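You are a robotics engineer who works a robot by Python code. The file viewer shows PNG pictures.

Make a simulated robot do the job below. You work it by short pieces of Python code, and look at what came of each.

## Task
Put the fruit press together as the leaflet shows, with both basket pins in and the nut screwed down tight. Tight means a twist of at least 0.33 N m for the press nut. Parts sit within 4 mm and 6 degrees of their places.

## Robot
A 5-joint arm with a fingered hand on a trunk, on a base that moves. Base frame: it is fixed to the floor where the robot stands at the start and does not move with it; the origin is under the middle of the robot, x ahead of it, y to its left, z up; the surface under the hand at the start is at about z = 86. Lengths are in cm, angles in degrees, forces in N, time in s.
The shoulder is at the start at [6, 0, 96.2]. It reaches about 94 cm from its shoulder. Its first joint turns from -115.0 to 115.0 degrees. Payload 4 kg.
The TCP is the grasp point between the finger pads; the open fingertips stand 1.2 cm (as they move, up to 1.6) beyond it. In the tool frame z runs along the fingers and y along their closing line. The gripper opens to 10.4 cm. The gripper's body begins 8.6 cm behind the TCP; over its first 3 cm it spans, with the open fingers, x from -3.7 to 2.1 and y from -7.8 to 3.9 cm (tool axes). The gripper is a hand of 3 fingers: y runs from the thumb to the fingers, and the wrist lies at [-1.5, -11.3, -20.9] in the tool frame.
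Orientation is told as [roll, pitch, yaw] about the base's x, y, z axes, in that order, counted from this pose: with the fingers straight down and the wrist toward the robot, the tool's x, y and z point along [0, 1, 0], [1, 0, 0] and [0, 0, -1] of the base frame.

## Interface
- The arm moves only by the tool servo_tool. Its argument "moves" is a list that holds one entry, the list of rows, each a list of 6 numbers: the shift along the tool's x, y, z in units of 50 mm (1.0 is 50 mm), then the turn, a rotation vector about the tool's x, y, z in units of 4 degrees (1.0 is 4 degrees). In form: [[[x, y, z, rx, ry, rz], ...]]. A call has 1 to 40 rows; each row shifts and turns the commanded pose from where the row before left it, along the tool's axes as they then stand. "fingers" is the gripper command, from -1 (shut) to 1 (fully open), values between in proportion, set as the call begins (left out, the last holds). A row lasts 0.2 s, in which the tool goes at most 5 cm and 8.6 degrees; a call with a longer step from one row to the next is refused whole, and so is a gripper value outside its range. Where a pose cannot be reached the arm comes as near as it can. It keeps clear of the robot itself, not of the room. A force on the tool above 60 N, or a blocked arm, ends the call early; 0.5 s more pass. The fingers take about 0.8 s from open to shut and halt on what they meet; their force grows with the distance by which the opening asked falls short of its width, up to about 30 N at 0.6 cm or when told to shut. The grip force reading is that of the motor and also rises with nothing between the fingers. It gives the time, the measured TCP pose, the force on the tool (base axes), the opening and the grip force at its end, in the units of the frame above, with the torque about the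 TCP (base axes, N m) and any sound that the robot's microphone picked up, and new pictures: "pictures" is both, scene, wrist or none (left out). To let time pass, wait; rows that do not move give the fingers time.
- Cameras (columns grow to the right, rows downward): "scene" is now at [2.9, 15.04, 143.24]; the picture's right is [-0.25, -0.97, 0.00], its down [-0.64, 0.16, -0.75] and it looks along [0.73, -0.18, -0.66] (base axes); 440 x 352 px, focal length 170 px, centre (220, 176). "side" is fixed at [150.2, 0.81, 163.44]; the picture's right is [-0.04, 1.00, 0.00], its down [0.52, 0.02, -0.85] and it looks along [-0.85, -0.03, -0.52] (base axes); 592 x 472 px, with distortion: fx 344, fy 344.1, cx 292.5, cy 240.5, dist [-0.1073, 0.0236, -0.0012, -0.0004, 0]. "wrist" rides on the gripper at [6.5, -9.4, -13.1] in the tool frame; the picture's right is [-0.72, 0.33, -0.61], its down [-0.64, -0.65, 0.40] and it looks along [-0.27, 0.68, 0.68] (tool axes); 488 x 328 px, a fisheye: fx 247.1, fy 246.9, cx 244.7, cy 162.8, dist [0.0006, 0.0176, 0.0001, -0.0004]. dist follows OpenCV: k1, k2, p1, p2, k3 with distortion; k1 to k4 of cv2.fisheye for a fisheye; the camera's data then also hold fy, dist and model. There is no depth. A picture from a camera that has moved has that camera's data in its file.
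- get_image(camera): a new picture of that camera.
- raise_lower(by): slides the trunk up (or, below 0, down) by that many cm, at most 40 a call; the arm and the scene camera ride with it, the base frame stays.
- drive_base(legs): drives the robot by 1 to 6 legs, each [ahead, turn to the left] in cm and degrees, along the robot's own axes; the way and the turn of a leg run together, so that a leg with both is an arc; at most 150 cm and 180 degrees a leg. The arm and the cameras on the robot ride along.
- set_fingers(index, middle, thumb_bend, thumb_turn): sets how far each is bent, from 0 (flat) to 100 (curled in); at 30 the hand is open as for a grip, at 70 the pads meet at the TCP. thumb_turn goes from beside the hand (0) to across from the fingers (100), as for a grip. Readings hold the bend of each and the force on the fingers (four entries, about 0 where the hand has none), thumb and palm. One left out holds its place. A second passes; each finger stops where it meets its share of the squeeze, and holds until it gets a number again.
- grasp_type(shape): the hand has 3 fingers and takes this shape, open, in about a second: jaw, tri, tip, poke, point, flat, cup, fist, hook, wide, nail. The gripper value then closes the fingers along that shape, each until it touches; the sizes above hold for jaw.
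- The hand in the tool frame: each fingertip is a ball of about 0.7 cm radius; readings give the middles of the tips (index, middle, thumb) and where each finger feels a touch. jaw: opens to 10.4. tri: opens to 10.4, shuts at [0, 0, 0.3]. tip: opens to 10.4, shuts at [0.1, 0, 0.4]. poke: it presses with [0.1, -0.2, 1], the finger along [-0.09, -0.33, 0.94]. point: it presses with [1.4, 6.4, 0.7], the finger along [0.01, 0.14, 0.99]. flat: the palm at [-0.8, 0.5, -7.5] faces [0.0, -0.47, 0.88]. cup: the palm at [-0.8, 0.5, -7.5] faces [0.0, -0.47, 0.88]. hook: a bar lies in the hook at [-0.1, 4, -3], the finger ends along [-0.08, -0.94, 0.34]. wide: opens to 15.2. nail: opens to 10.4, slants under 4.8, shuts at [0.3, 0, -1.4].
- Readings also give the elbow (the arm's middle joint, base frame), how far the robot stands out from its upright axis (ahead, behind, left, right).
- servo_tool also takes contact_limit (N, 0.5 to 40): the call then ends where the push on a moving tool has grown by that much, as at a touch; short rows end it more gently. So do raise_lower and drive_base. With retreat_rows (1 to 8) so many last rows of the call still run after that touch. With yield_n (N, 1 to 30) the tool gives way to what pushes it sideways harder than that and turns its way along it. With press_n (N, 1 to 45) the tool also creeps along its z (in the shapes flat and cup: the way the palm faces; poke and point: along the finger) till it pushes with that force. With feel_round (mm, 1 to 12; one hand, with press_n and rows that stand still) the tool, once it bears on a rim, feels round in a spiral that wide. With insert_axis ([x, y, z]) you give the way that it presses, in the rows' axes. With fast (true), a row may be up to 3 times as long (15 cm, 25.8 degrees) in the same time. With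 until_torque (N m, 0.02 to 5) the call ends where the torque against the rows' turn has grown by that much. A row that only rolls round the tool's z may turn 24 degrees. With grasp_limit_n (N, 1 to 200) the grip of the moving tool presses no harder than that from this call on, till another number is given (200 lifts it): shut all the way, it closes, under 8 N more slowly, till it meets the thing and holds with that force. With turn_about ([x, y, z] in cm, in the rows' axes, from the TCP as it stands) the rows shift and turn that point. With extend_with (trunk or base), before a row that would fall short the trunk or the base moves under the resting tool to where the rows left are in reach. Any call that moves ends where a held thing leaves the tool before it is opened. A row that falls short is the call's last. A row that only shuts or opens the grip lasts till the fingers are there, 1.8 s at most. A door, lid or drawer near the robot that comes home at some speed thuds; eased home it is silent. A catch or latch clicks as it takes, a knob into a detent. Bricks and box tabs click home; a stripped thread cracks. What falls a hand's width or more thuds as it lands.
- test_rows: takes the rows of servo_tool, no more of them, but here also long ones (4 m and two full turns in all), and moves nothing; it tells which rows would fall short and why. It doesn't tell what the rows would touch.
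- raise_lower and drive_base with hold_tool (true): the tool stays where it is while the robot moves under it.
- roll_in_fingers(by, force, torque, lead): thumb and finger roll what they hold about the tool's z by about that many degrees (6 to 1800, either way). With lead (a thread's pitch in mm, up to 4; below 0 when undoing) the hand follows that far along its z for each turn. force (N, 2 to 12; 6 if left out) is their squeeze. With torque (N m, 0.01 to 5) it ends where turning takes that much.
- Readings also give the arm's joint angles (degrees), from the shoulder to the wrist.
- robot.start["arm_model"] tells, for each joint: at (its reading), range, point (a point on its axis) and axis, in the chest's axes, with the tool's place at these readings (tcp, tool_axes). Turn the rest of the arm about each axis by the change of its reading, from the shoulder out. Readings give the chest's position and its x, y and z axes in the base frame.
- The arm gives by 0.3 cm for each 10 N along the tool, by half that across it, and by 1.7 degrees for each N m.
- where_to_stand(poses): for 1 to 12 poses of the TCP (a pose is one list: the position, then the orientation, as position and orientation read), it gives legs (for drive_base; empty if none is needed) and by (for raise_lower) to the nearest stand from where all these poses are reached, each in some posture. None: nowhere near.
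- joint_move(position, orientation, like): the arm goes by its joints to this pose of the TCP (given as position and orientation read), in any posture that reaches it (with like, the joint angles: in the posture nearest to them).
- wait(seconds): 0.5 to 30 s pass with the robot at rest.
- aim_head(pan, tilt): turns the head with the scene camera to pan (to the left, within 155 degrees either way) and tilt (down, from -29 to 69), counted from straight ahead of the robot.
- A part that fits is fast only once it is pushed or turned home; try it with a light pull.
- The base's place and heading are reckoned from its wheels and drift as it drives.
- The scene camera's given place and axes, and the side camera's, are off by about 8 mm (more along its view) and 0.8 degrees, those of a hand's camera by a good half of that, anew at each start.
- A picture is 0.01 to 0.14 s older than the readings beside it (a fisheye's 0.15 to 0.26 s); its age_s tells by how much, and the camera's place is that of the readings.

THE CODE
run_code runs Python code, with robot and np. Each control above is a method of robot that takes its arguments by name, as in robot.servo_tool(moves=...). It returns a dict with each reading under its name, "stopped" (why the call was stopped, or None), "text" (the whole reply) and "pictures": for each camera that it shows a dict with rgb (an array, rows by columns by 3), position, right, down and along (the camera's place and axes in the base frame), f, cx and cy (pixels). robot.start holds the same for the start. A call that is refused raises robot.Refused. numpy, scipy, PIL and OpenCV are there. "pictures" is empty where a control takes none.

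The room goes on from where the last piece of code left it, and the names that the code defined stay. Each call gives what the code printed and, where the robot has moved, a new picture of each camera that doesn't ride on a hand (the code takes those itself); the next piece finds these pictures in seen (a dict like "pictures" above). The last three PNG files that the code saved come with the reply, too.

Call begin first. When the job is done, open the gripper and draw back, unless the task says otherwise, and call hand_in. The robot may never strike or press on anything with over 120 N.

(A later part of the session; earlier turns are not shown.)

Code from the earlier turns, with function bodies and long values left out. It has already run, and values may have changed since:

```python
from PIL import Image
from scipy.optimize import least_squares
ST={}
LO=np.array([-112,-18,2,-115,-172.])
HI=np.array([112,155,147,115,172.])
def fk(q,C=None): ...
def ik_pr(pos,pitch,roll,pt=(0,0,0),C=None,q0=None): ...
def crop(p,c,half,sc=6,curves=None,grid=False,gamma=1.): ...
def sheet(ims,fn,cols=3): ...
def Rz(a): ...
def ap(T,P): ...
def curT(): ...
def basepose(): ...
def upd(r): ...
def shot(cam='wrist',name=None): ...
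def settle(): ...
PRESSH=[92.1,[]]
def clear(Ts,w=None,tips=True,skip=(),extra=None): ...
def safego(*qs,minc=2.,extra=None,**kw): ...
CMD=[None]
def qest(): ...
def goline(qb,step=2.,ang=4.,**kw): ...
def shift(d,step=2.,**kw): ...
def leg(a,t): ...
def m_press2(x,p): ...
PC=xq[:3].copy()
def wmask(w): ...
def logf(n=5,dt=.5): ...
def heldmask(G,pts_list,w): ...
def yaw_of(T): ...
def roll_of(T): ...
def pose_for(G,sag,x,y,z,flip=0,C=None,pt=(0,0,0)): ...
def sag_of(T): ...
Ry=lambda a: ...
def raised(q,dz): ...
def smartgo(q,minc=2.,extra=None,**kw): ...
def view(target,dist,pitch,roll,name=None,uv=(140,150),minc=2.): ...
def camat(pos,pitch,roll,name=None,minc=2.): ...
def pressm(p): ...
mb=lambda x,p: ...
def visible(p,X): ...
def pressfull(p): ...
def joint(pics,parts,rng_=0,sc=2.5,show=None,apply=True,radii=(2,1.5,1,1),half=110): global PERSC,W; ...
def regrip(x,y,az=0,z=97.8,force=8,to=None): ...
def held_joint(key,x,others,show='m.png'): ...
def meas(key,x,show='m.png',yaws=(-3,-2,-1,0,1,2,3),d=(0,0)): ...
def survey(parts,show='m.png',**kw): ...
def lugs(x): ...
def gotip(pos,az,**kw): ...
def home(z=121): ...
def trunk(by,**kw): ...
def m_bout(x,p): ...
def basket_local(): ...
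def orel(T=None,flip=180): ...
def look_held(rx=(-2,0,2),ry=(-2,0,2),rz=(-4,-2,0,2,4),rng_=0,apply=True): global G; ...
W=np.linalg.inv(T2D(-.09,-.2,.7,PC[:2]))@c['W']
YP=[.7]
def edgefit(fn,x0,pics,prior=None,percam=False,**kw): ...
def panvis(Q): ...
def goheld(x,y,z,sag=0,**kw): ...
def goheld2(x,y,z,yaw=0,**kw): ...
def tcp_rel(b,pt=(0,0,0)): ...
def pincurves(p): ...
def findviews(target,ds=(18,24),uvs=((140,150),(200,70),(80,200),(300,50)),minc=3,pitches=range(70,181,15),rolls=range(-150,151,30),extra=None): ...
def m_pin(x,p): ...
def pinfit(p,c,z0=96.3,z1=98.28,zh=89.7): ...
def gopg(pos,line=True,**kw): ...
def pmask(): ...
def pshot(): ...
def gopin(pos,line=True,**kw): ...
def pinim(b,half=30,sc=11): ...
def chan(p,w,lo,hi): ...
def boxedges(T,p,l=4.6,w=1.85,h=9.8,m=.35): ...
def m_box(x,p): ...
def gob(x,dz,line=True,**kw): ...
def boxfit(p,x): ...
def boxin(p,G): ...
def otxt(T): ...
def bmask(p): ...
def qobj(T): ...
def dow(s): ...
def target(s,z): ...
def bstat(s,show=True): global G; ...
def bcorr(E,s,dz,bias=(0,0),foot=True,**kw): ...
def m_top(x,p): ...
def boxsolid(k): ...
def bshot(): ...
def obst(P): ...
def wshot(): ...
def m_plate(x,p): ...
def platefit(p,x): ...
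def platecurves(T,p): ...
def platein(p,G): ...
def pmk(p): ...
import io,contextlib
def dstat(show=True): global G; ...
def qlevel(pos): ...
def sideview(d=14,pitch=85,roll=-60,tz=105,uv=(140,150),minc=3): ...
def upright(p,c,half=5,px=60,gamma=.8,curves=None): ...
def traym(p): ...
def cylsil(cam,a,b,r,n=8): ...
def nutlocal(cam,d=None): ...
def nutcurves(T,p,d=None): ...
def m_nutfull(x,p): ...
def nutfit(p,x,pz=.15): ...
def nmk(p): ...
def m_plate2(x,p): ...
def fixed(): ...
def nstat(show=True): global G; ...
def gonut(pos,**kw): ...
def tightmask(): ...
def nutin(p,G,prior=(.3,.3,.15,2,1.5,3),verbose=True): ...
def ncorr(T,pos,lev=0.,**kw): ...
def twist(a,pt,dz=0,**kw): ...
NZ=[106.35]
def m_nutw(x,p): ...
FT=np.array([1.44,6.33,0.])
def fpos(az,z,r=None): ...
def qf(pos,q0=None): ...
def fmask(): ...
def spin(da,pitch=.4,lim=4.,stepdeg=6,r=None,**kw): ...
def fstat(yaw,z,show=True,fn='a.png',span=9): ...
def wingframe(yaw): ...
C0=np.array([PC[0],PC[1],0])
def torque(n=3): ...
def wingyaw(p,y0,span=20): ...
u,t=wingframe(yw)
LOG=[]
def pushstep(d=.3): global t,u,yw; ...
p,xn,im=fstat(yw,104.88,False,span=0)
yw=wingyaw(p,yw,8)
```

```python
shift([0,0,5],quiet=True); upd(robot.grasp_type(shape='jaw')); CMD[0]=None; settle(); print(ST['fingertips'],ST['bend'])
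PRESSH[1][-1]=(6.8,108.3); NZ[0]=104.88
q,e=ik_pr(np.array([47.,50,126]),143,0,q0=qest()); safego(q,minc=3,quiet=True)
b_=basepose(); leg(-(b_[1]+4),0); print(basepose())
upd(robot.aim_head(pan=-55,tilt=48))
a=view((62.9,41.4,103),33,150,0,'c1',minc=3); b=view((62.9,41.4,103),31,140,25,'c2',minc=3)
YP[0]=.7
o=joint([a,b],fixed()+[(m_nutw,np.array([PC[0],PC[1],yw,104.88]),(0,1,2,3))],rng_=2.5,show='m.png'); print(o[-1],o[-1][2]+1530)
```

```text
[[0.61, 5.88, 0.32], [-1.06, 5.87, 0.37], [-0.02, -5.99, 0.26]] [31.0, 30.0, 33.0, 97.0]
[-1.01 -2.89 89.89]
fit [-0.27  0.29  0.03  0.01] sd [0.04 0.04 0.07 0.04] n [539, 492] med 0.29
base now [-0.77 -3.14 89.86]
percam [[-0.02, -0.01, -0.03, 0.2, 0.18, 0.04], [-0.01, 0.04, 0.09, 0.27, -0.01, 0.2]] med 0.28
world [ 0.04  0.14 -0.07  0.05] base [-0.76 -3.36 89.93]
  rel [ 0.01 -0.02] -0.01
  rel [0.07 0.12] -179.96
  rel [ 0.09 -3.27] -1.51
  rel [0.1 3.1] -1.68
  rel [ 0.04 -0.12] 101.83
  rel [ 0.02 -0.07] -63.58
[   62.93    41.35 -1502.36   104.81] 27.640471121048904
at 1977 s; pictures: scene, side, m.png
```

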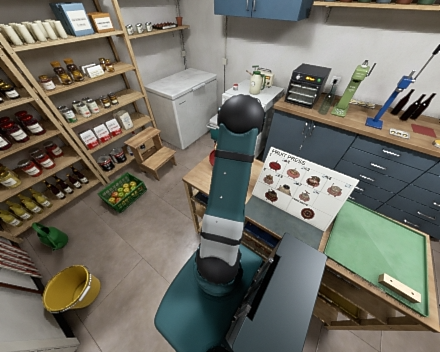

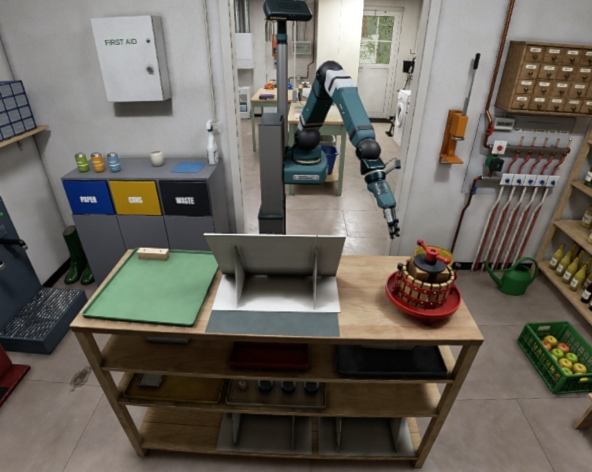

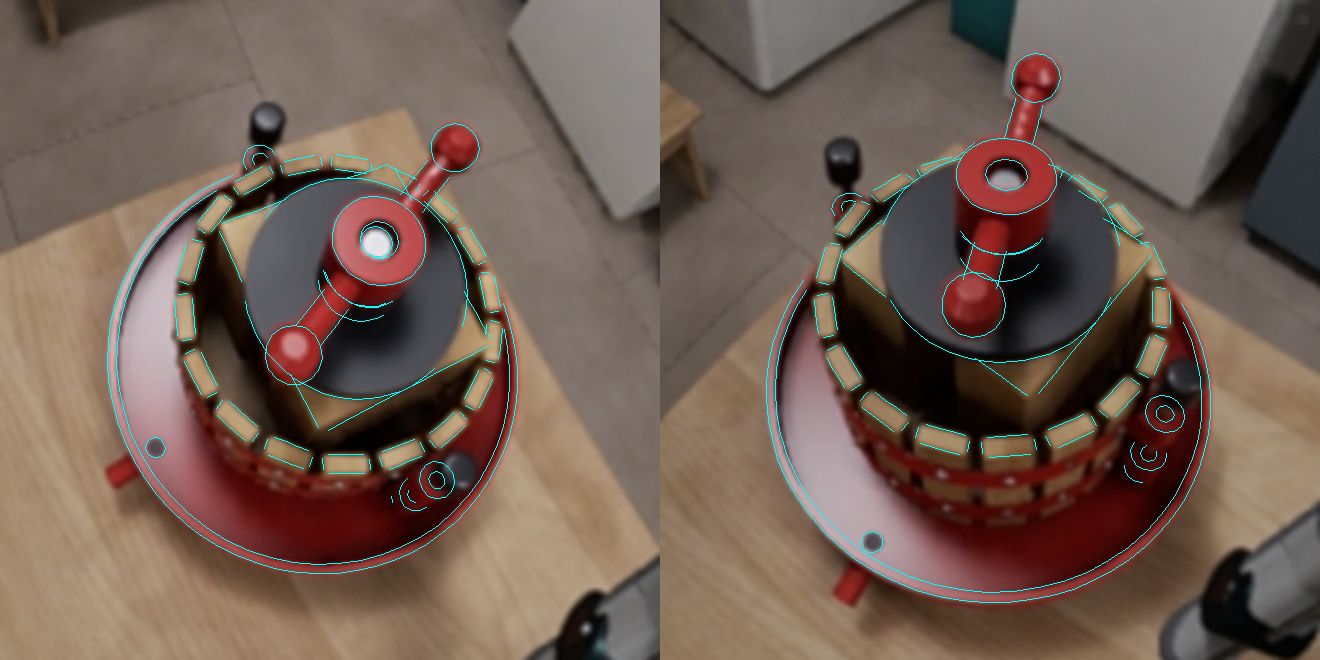

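```python
yw=o[-1][2]; YP[0]=.15
TM=np.array([-1.06,5.87,.37]); TT=np.array([-.02,-5.99,.26]); PM=(TM+TT)/2; DL=(TM-TT)/np.linalg.norm(TM-TT)
OFF=np.zeros(3)
def qc(beta,z,q0=None):
    pos=C0+[0,0,z]+OFF; y2=Rz(beta)@[1,0,0]
    def f(q): F=fk(q); return np.r_[ap(F,PM)-pos,(F[:3,:3]@DL-y2)*30]
    o_=least_squares(f,qest() if q0 is None else q0,bounds=(LO,HI)); assert o_.cost<1e-3; return o_.x
def cstat(n=3,pic=True):
    global yw
    Fs=[];Ms=[];snd=[]
    for i in range(n):
        upd(robot.wait(seconds=.5)); Fs.append(ST['mean force']); Ms.append(ST['moment'])
        if ST.get('sound'): snd.append(ST['sound'])
    F=W[:3,:3]@np.mean(Fs,0); M=np.mean(Ms,0); tc=curT()[:3,3]-C0; tq=M[2]+(tc[0]*F[1]-tc[1]*F[0])/100
    p=shot('wrist'); p['mask']=wmask(ST['grip_width'])
    with contextlib.redirect_stdout(io.StringIO()): joint([p],fixed())
    yw=wingyaw(p,yw-1,8); u,t=wingframe(yw); tp=ap(p['tcp'],ST['fingertips'])-C0
    print('t',ST['time'],'wing %.1f'%(yw+1530),'tq %.3f'%tq,'F',F.round(1),'M',M.round(2),'ff',ST['finger forces'],'| mid',np.round([tp[1]@u,tp[1]@t,tp[1][2]],2),'thumb',np.round([-tp[2]@u,-tp[2]@t,tp[2][2]],2),snd)
    return tq,F,p
def cim(p): return crop(p,C0+[0,0,106],100,3.2,gamma=.7,curves=m_nutw([PC[0],PC[1],yw,104.85],p))
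BETA=52.5
print(qc(BETA,107.15),clear([fk(qc(BETA,107.15))],skip=('stack4',)))
smartgo(qc(BETA,113),minc=2,quiet=True); tq,F,p=cstat(1); ims=[cim(p)]
goline(qc(BETA,107.15),step=.4,contact_limit=2.5); tq,F,p=cstat(3); ims.append(cim(p)); sheet(ims,'a.png',2)
```

```text
[ 57.81  52.97  65.89  20.83 -32.11] {'pl': 4.7, 'spindle': 4.1, 'stack1': 3.5, 'stack2': 2.9, 'stack3': 3.5}
t 1980.6 wing 27.6 tq -0.030 F [ 0.1 -0.1  0. ] M [-0.01  0.   -0.03] ff [0.0, 0.0, 0.0, 0.0, 0.1, 0.0] | mid [  5.55  -2.26 113.03] thumb [  5.25  -2.75 112.94] []
t 1984.0 pos [ 62.58  41.54 107.5 ] ori [-20.3   1.2  57.3] F [-0.5, 0.5, 0.1] M [-0.03, 0.02, 0.02] w 10.3 gf 0.1 q [ 57.8  53.1  65.5  21.  -32.1] stop: None 
   meas-cmd [ 0.16 -0.26  0.24] [-0.16 -0.29 -0.06]
t 1985.5 wing 27.1 tq 0.000 F [-0.2 -0.1  0.2] M [ 0.02 -0.01  0.  ] ff [0.1, 0.0, 0.0, 0.0, 0.0, 0.0] | mid [  5.61  -2.49 107.28] thumb [  5.14  -2.63 107.2 ] []
at 1986 s; pictures: scene, side, a.png
```

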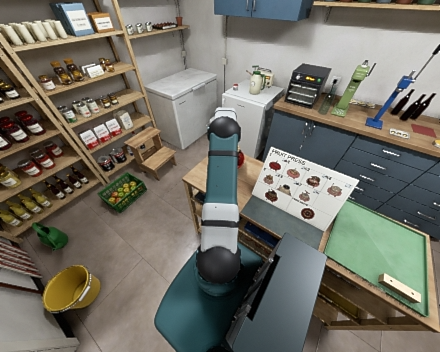

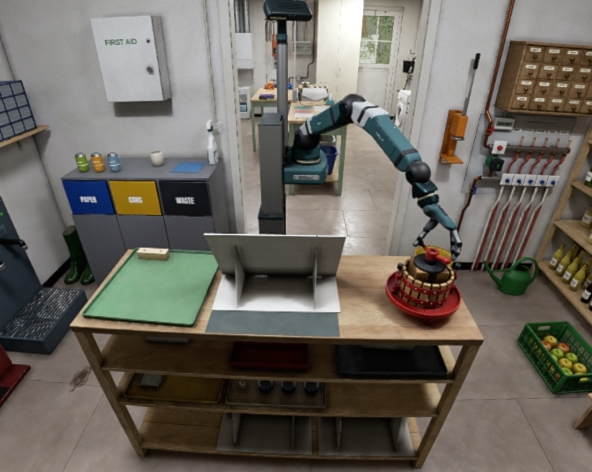

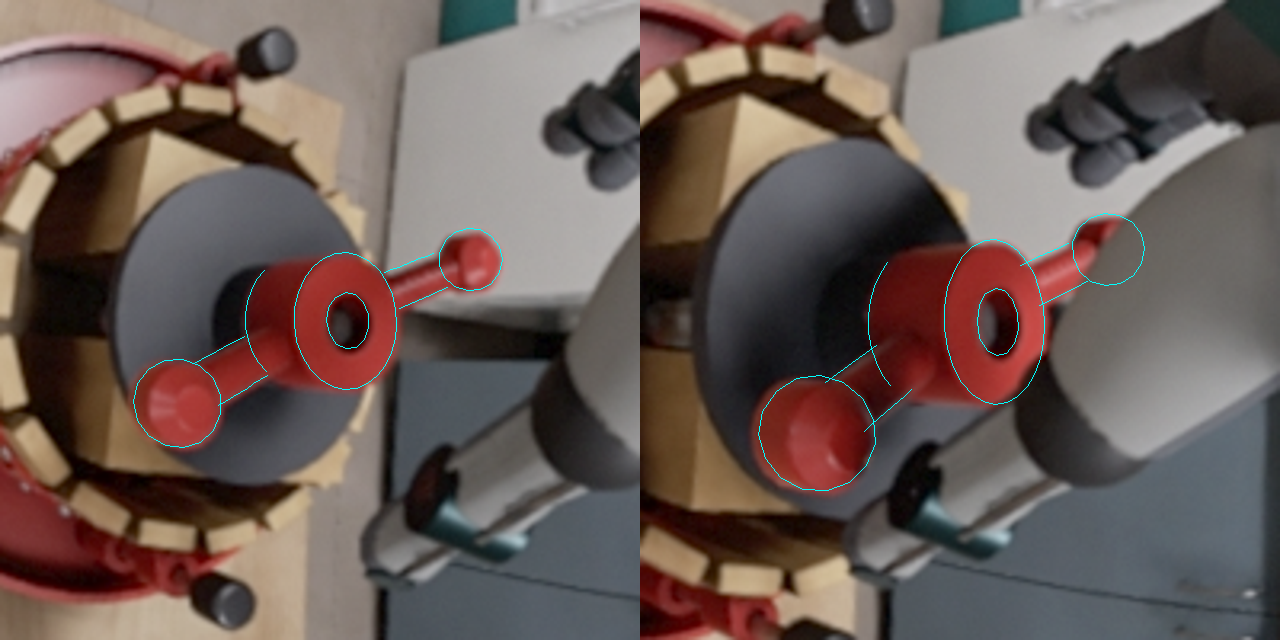

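```python
u,t=wingframe(yw); OFF=-u*.22+[0,0,-.08]
def cstep(db):
    global BETA,OFF
    BETA-=db; res=goline(qc(BETA,107.15),step=.2,ang=.8,quiet=True,contact_limit=6)
    if res.get('sound'): print('SOUND',res['sound'])
    tq,F,p=cstat(3); u,t=wingframe(yw); OFF=OFF+t*np.clip((F@t)*.07,-.15,.15); print('      beta',BETA,ST['fingertips'])
    return res['stopped'],tq,F,p
st,tq,F,p=cstep(6)
for i in range(9):
    st,tq,F,p=cstep(2.)
    if st or tq>.36 or np.linalg.norm(F)>6: break
sheet([cim(p)],'a.png',2)
```

```text
t 1990.4 wing 26.6 tq 0.008 F [ 0.  -0.2 -0. ] M [ 0.   -0.    0.01] ff [0.0, 0.0, 0.1, 0.0, 0.0, 0.1] | mid [  5.52  -1.92 107.07] thumb [  5.67  -2.15 107.07] []
      beta 46.5 [[0.61, 5.88, 0.32], [-1.06, 5.87, 0.37], [-0.02, -5.99, 0.26]]
t 1994.2 wing 26.9 tq 0.102 F [ 0.4 -1.5 -0.2] M [-0.02  0.    0.09] ff [0.0, 0.1, 0.0, 0.0, 2.9, 0.0] | mid [  5.46  -1.67 107.13] thumb [  5.69  -1.79 107.25] []
      beta 44.5 [[0.61, 5.88, 0.32], [-1.06, 5.87, 0.37], [0.04, -5.75, 0.06]]
t 2002.3 wing 25.6 tq 0.393 F [ 1.9 -3.6 -0.6] M [ 0.03 -0.02  0.38] ff [0.0, 1.2, 0.0, 0.1, 4.6, 0.1] | mid [  5.5   -1.61 107.16] thumb [  5.56  -1.8  107.22] []
      beta 42.5 [[0.61, 5.88, 0.32], [-1.12, 5.96, 0.39], [-0.11, -5.56, 0.13]]
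at 2003 s; pictures: scene, side, a.png
```

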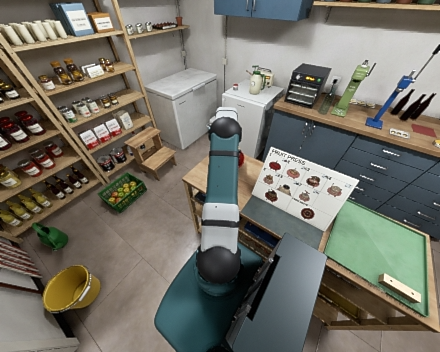

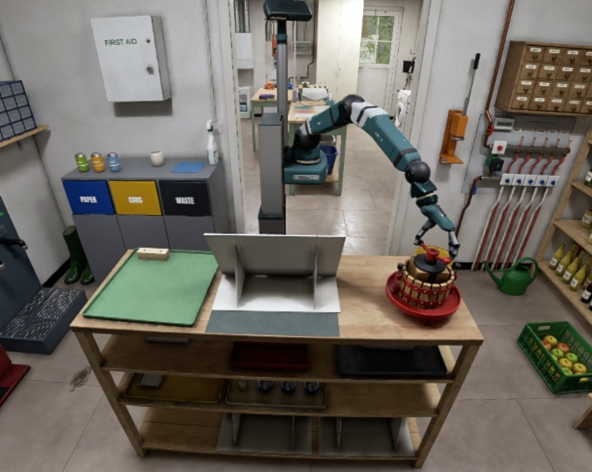

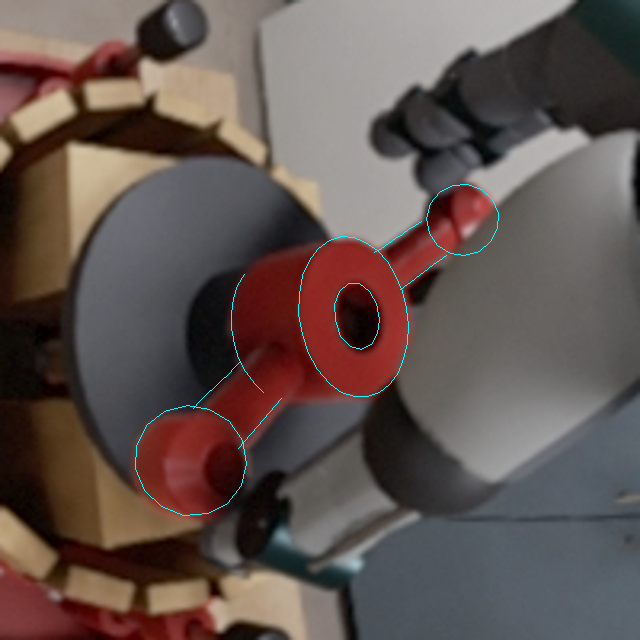

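```python
for i in range(8):
    st,tq,F,p=cstep(1. if i<2 else 1.5)
    if st or tq>.53 or np.linalg.norm(F)>6.5 or yw+1530<20: break
sheet([cim(p)],'a.png',2)
```

```text
t 2008.0 wing 25.1 tq 0.466 F [ 0.6 -3.  -0.1] M [ 0.03 -0.    0.45] ff [0.1, 2.3, 0.1, 0.0, 4.8, 0.0] | mid [  5.55  -1.56 107.14] thumb [  5.47  -1.72 107.17] []
      beta 41.5 [[0.61, 5.88, 0.32], [-1.12, 5.96, 0.39], [-0.1, -5.49, 0.18]]
t 2013.7 wing 25.0 tq 0.565 F [ 0.2 -2.8 -0.4] M [0.02 0.   0.55] ff [0.0, 3.7, 0.0, 0.0, 5.6, 0.0] | mid [  5.54  -1.56 107.09] thumb [  5.64  -1.86 107.27] []
      beta 40.5 [[0.61, 5.88, 0.32], [-1.08, 5.91, 0.46], [-0.24, -5.75, 0.11]]
at 2014 s; pictures: scene, side, a.png
```

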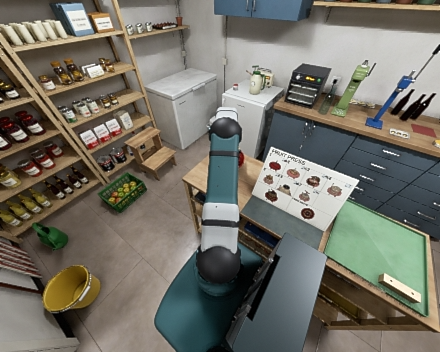

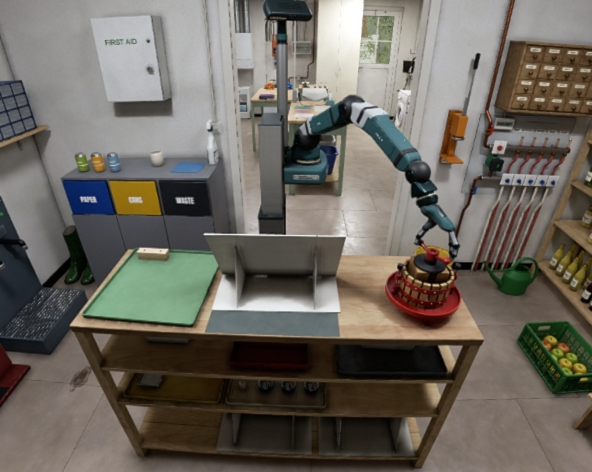

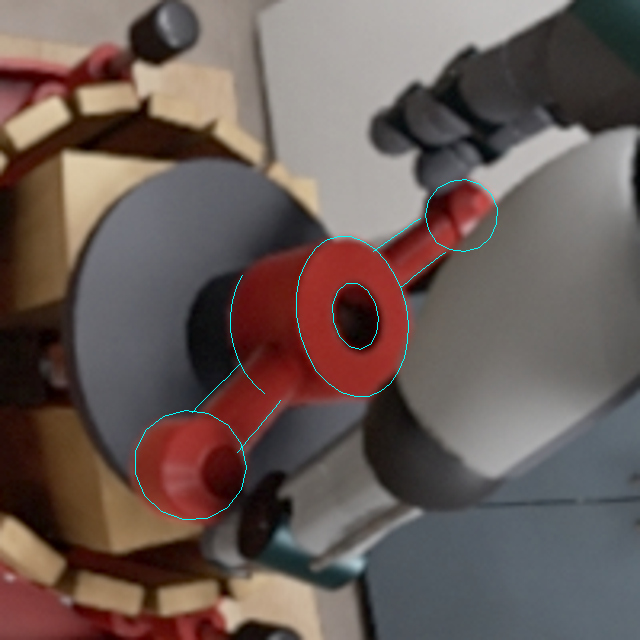

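```python
print(BETA, OFF)
BETA=52.5
r=goline(qc(BETA,107.15),step=.2,ang=.8)
cstat(2)
```

```text
40.5 [ 0.05 -0.62 -0.08]
t 2022.6 pos [ 62.4   40.99 107.13] ori [-20.2   1.4  57.3] F [0.3, 0.2, 0.3] M [-0.03, -0.03, 0.04] w 9.75 gf 0.0 q [ 58.3  52.2  67.4  20.2 -32.4] stop: None 
   meas-cmd [-0.07 -0.2  -0.05] [-0.06  0.19 -0.08]
t 2024.1 wing 26.5 tq 0.001 F [ 0.1 -0.2  0. ] M [-0. -0.  0.] ff [0.0, 0.0, 0.0, 0.0, 0.0, 0.0] | mid [  5.    -1.84 107.06] thumb [  5.71  -3.25 107.1 ] []
at 2025 s; pictures: scene, side
```

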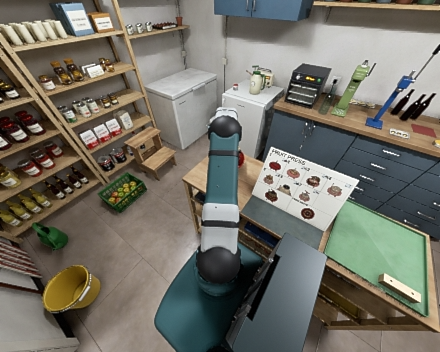

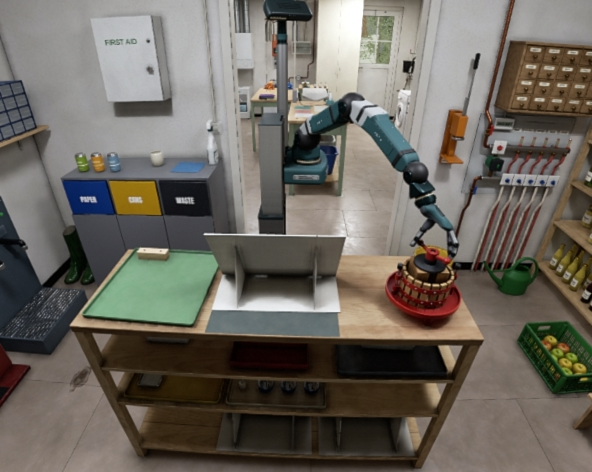

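```python
r=shift([0,0,6],step=.6,contact_limit=2.5)
if not r['stopped']:
    r=shift([0,0,8],step=1.5)
```

```text
t 2029.5 pos [ 62.56  40.82 113.23] ori [-20.3   1.4  57.2] F [1.5, -0.1, 0.1] M [-0.01, -0.02, -0.03] w 9.75 gf 0.0 q [ 58.3  47.9  65.   26.9 -32.4] stop: None 
   meas-cmd [ 0.01 -0.35  0.05] [-0.11  0.11 -0.14]
t 2031.5 pos [ 62.41  40.91 121.07] ori [-20.3   1.5  57.2] F [0.6, 0.1, 1.0] M [-0.03, -0.01, 0.01] w 9.75 gf 0.0 q [ 58.3  44.5  58.2  37.2 -32.4] stop: None 
   meas-cmd [-0.15 -0.26 -0.11] [-0.19  0.16 -0.14]
at 2032 s; pictures: scene, side
```

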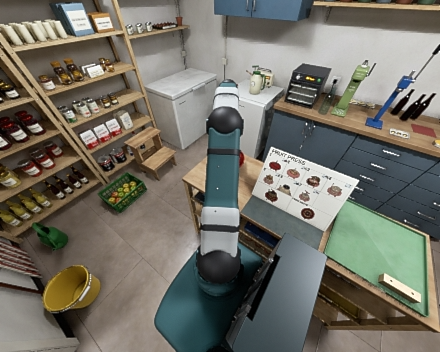

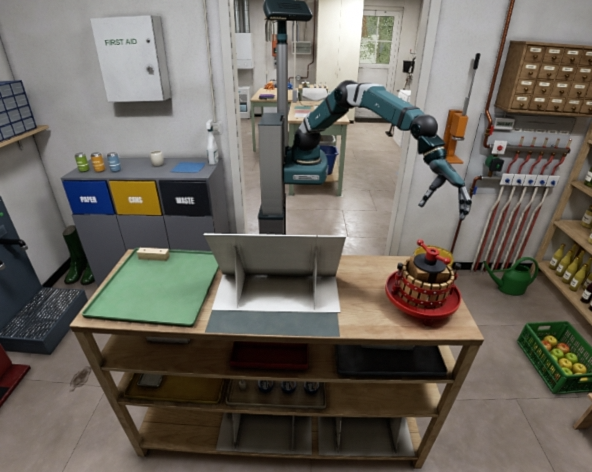

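```python
a=view((62.9,41.4,103),33,150,0,minc=3)
b=view((62.9,41.4,103),31,140,25,minc=3)
res=joint([a,b],fixed()+[(m_nutw,np.array([PC[0],PC[1],yw,104.85]),(0,1,2,3))],show='m.png')
sheet([Image.fromarray(p['rgb']).resize((976,656),Image.LANCZOS) for p in (a,b)],'fin.png',cols=1)
```

```text
percam [[-0.02, 0.05, 0.09, 0.26, 0.15, 0.13], [-0.04, 0.0, -0.01, 0.12, -0.07, 0.18]] med 0.3
world [0.06 0.02 0.03 0.07] base [-0.73 -3.54 89.96]
  rel [ 0.01 -0.02] -0.01
  rel [0.07 0.12] -179.96
  rel [ 0.09 -3.27] -1.51
  rel [0.1 3.1] -1.68
  rel [ 0.04 -0.12] 101.83
  rel [ 0.06 -0.08] -63.57
at 2040 s; pictures: scene, side, m.png, fin.png
```

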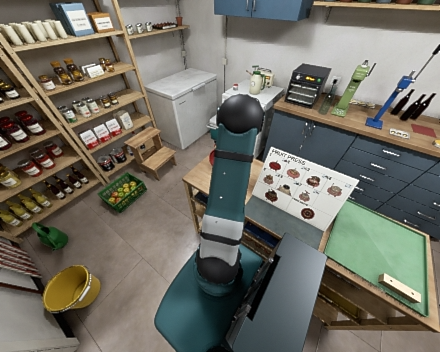

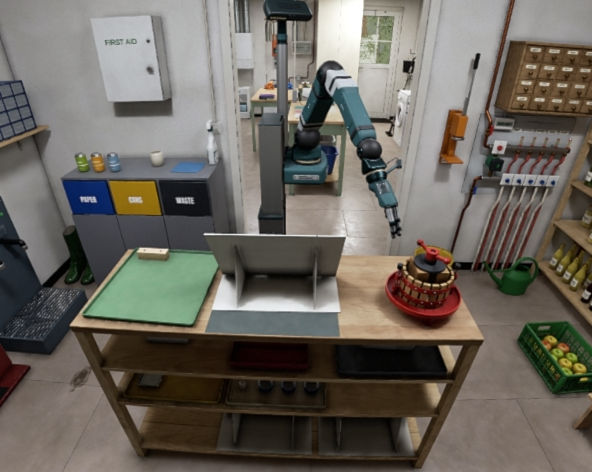

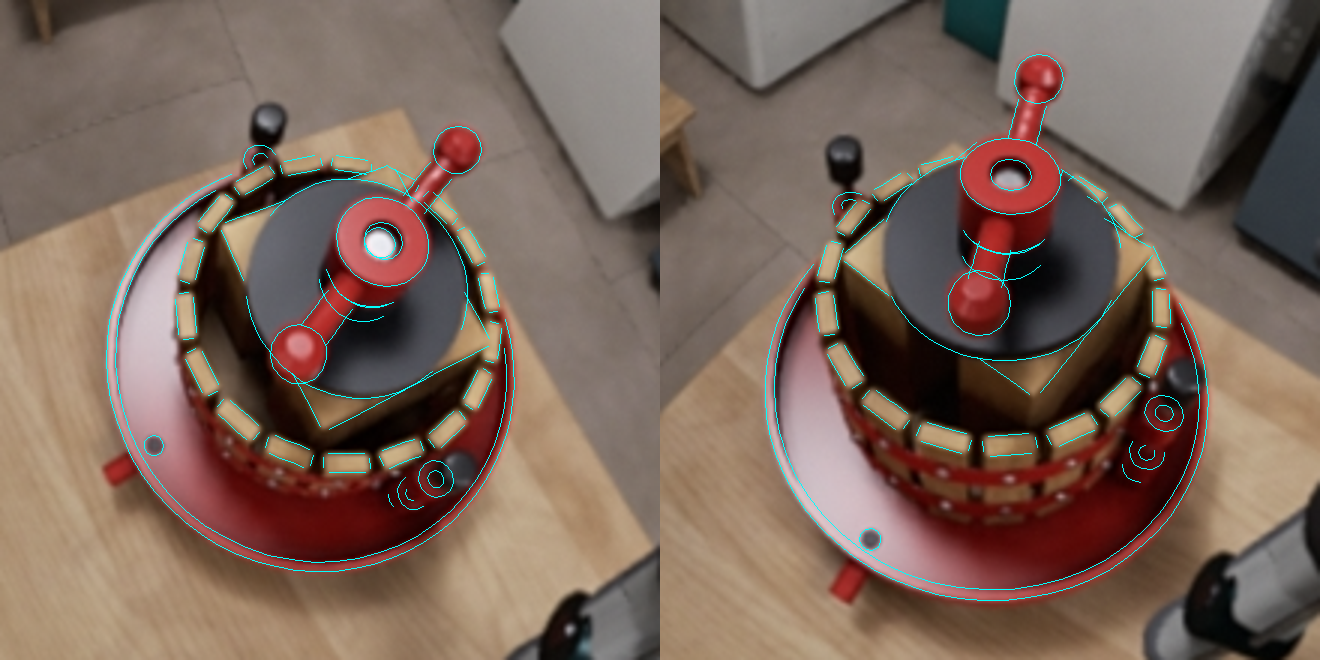

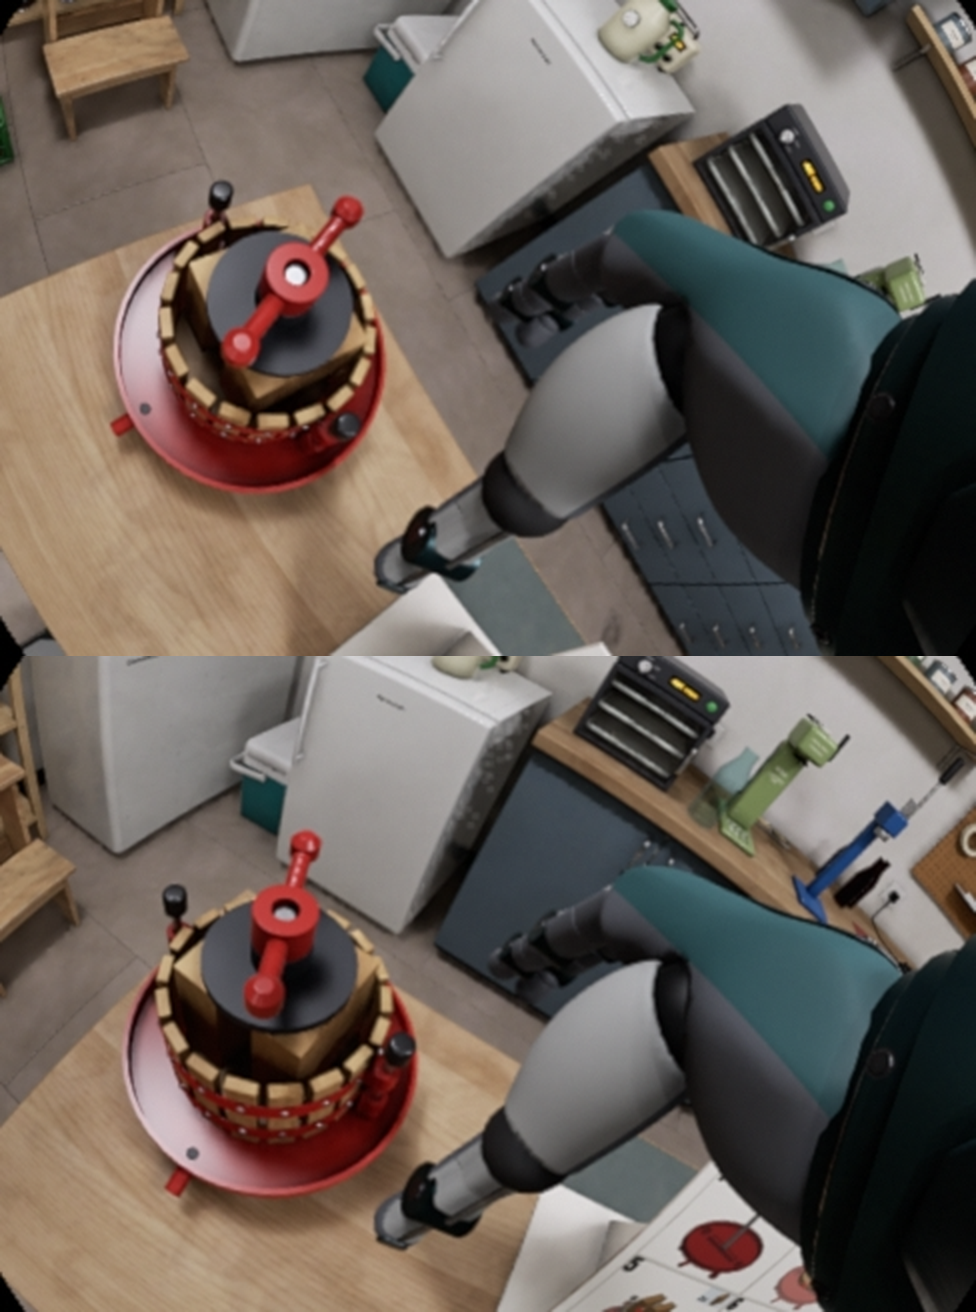

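```python
import os,glob
print(os.getcwd()); print(sorted(glob.glob('*.png'),key=os.path.getmtime)[:60])
r=shift([0,0,6],step=1.5)
print(curT()[:3,3])
```

```text
/workdir/runs/start0
['s.png', 'l2.png', 'l1.png', 'l0.png', 'w.png', 'm0.png', 'd.png', 'v_l0.png', 'v_l1.png', 'v_l2.png', 'm2.png', 'b.png', 'a.png', 'm.png', 'fin.png']
t 2043.6 pos [ 56.78  28.88 118.78] ori [15.7 -0.3  2.5] F [-0.2, -0.6, -0.3] M [-0.01, -0.05, -0.01] w 9.75 gf 0.1 q [68.  25.  95.4 19.5 25. ] stop: None 
   meas-cmd [-0.05 -0.2  -0.1 ] [-0.06 -0.07 -0.07]
[ 56.78  28.88 118.78]
at 2044 s; pictures: scene, side
```

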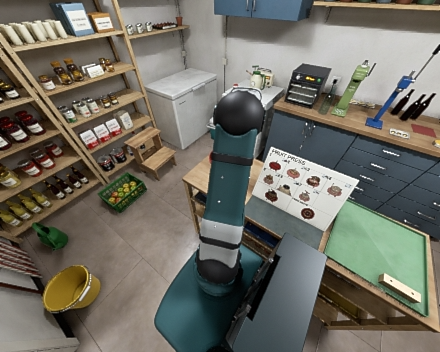

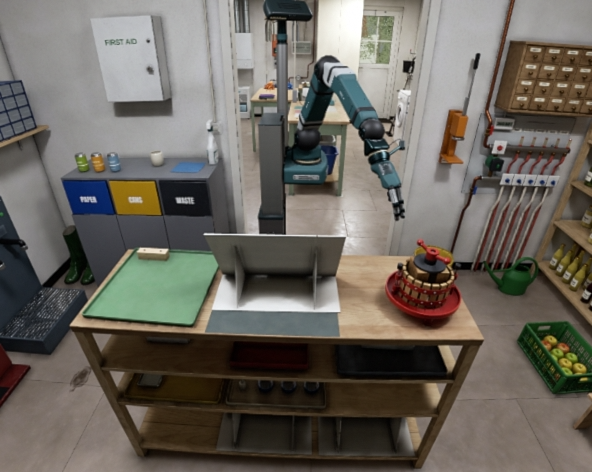

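View /workdir/runs/start0/l0.png

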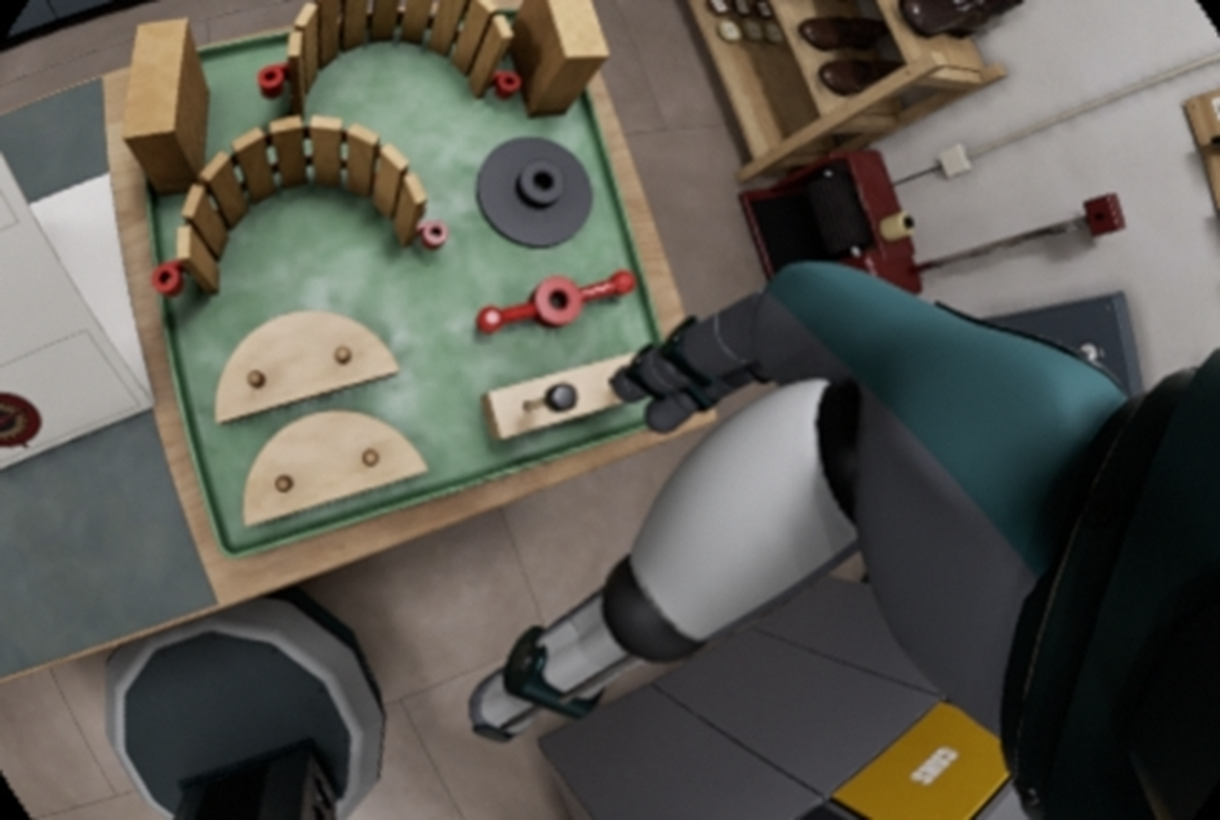

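View /workdir/runs/start0/l1.png

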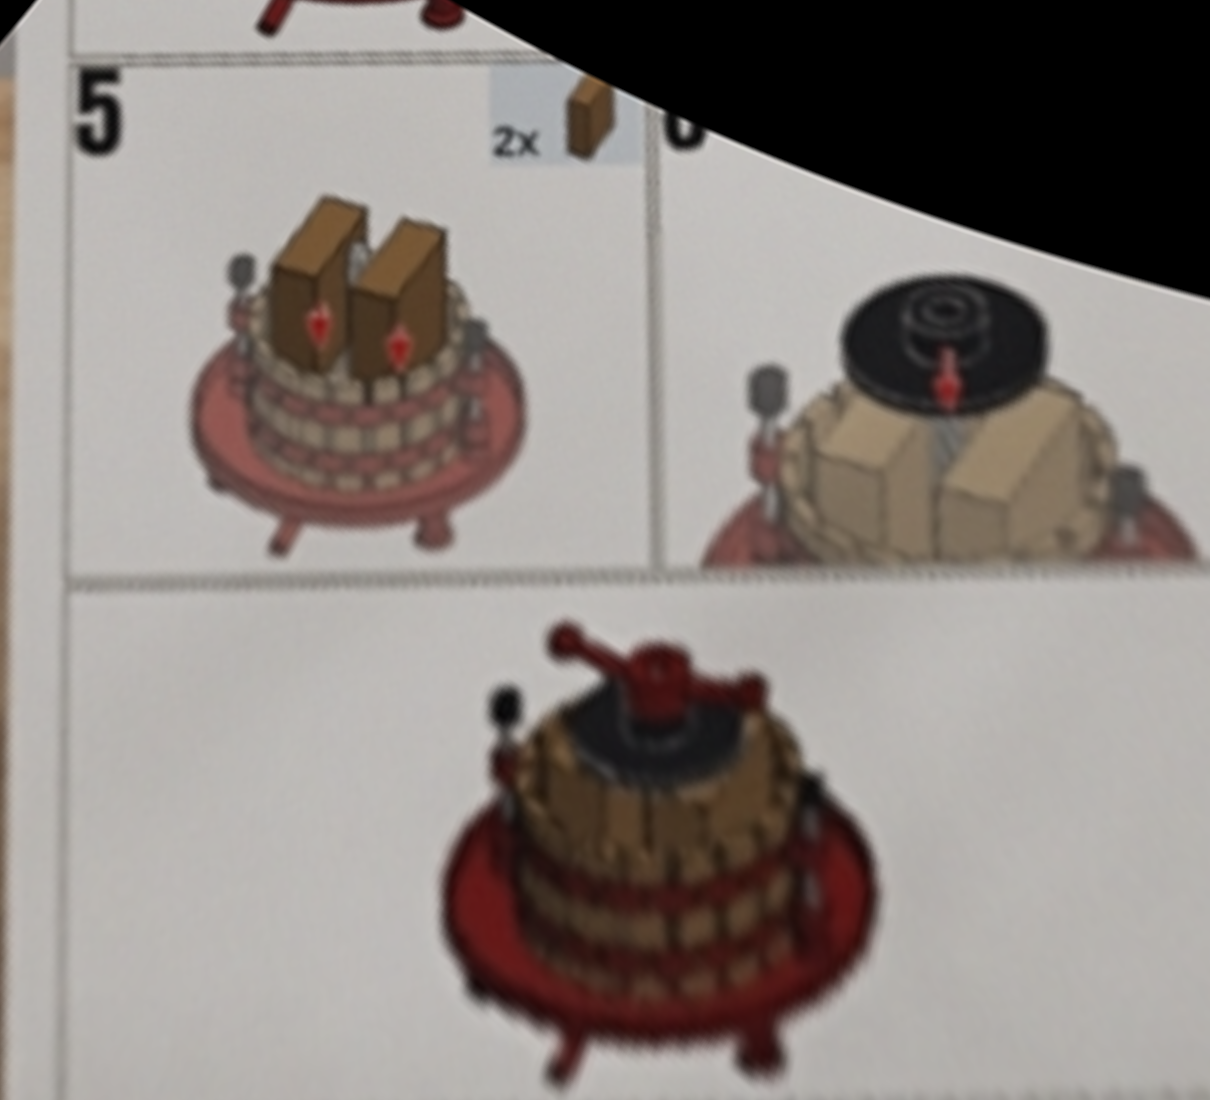

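View /workdir/runs/start0/l2.png

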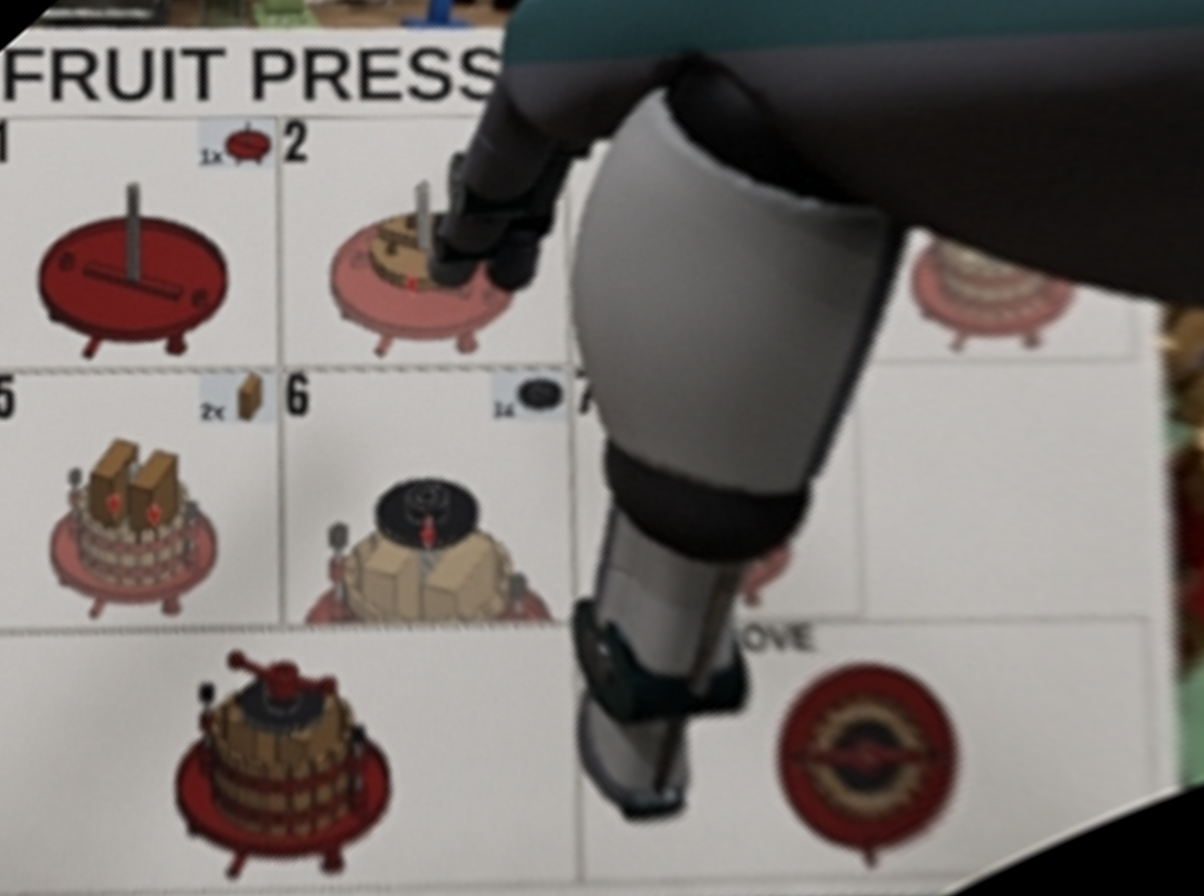

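```python
home()
r=robot.wait(seconds=2); print(r['text'][:900])
p=robot.get_image(camera='side')['pictures']['side']
Image.fromarray(p['rgb']).crop((360,210,500,350)).resize((840,840),Image.LANCZOS).save('s.png')
```

```text
time: 2055.2
position: [-3.92, 45.72, 120.82]
orientation: [0.0, 0.1, 88.9]
contact_force: [0.0, -0.2, 0.0]
mean force: [0.09, 0.08, 0.07]
moment: [-0.02, 0.0, -0.03]
grip_width: 9.77
grasp_force: 0.0
shape: jaw
bend: [31.0, 30.0, 34.0, 97.0]
finger forces: [0.0, 0.0, 0.0, 0.1, 0.0, 0.0]
fingertips: [[0.61, 5.88, 0.32], [-1.02, 5.92, 0.4], [0.02, -5.96, 0.15]]
joint angles: [-0.3, -8.4, 0.0, 132.0, 0.0, 19.4, 0.0]
elbow: [-3.14, 2.7, 158.12]
trunk travel left (down, up): [-75.4, 23.6]
robot x, y, heading: [-3.18, -1.94, 88.5]
stands out: [55.3, 28.6, 32.6, 32.6]
chest position: [-3.38, -2.05, 124.05]
chest axes: [[0.0238, 0.9997, 0.0], [-0.9997, 0.0238, -0.0001], [-0.0001, 0.0, 1.0]]
head pan, tilt: [-54.9, 47.9]
stops so far: 1
at 2056 s; pictures: scene, side, s.png
```

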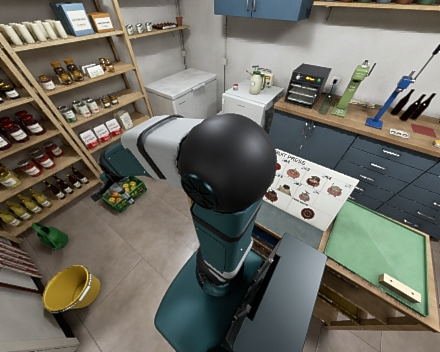

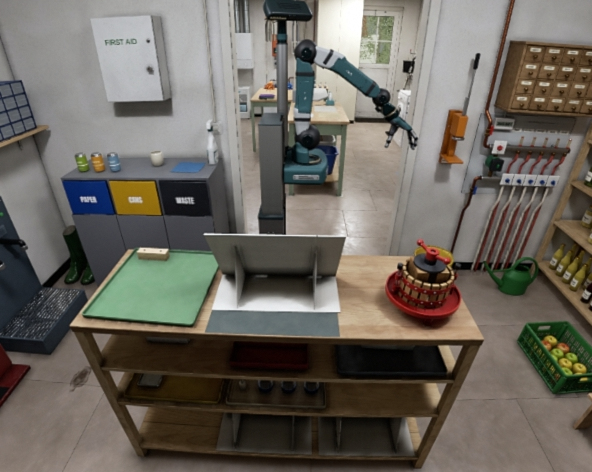

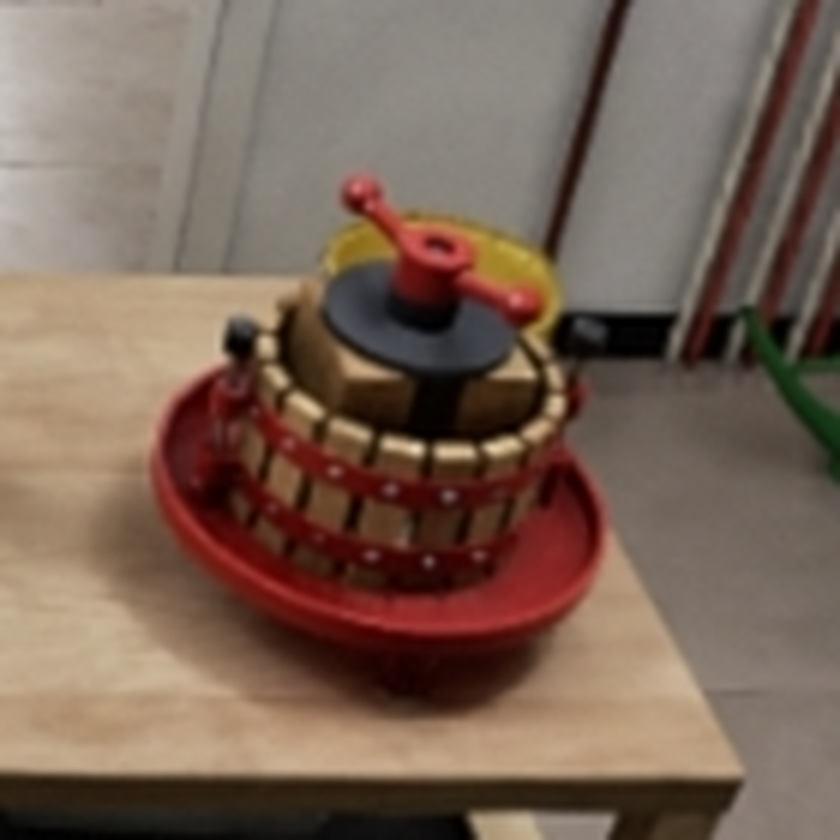

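Request:
hand_in()

```text
Handed in.
```

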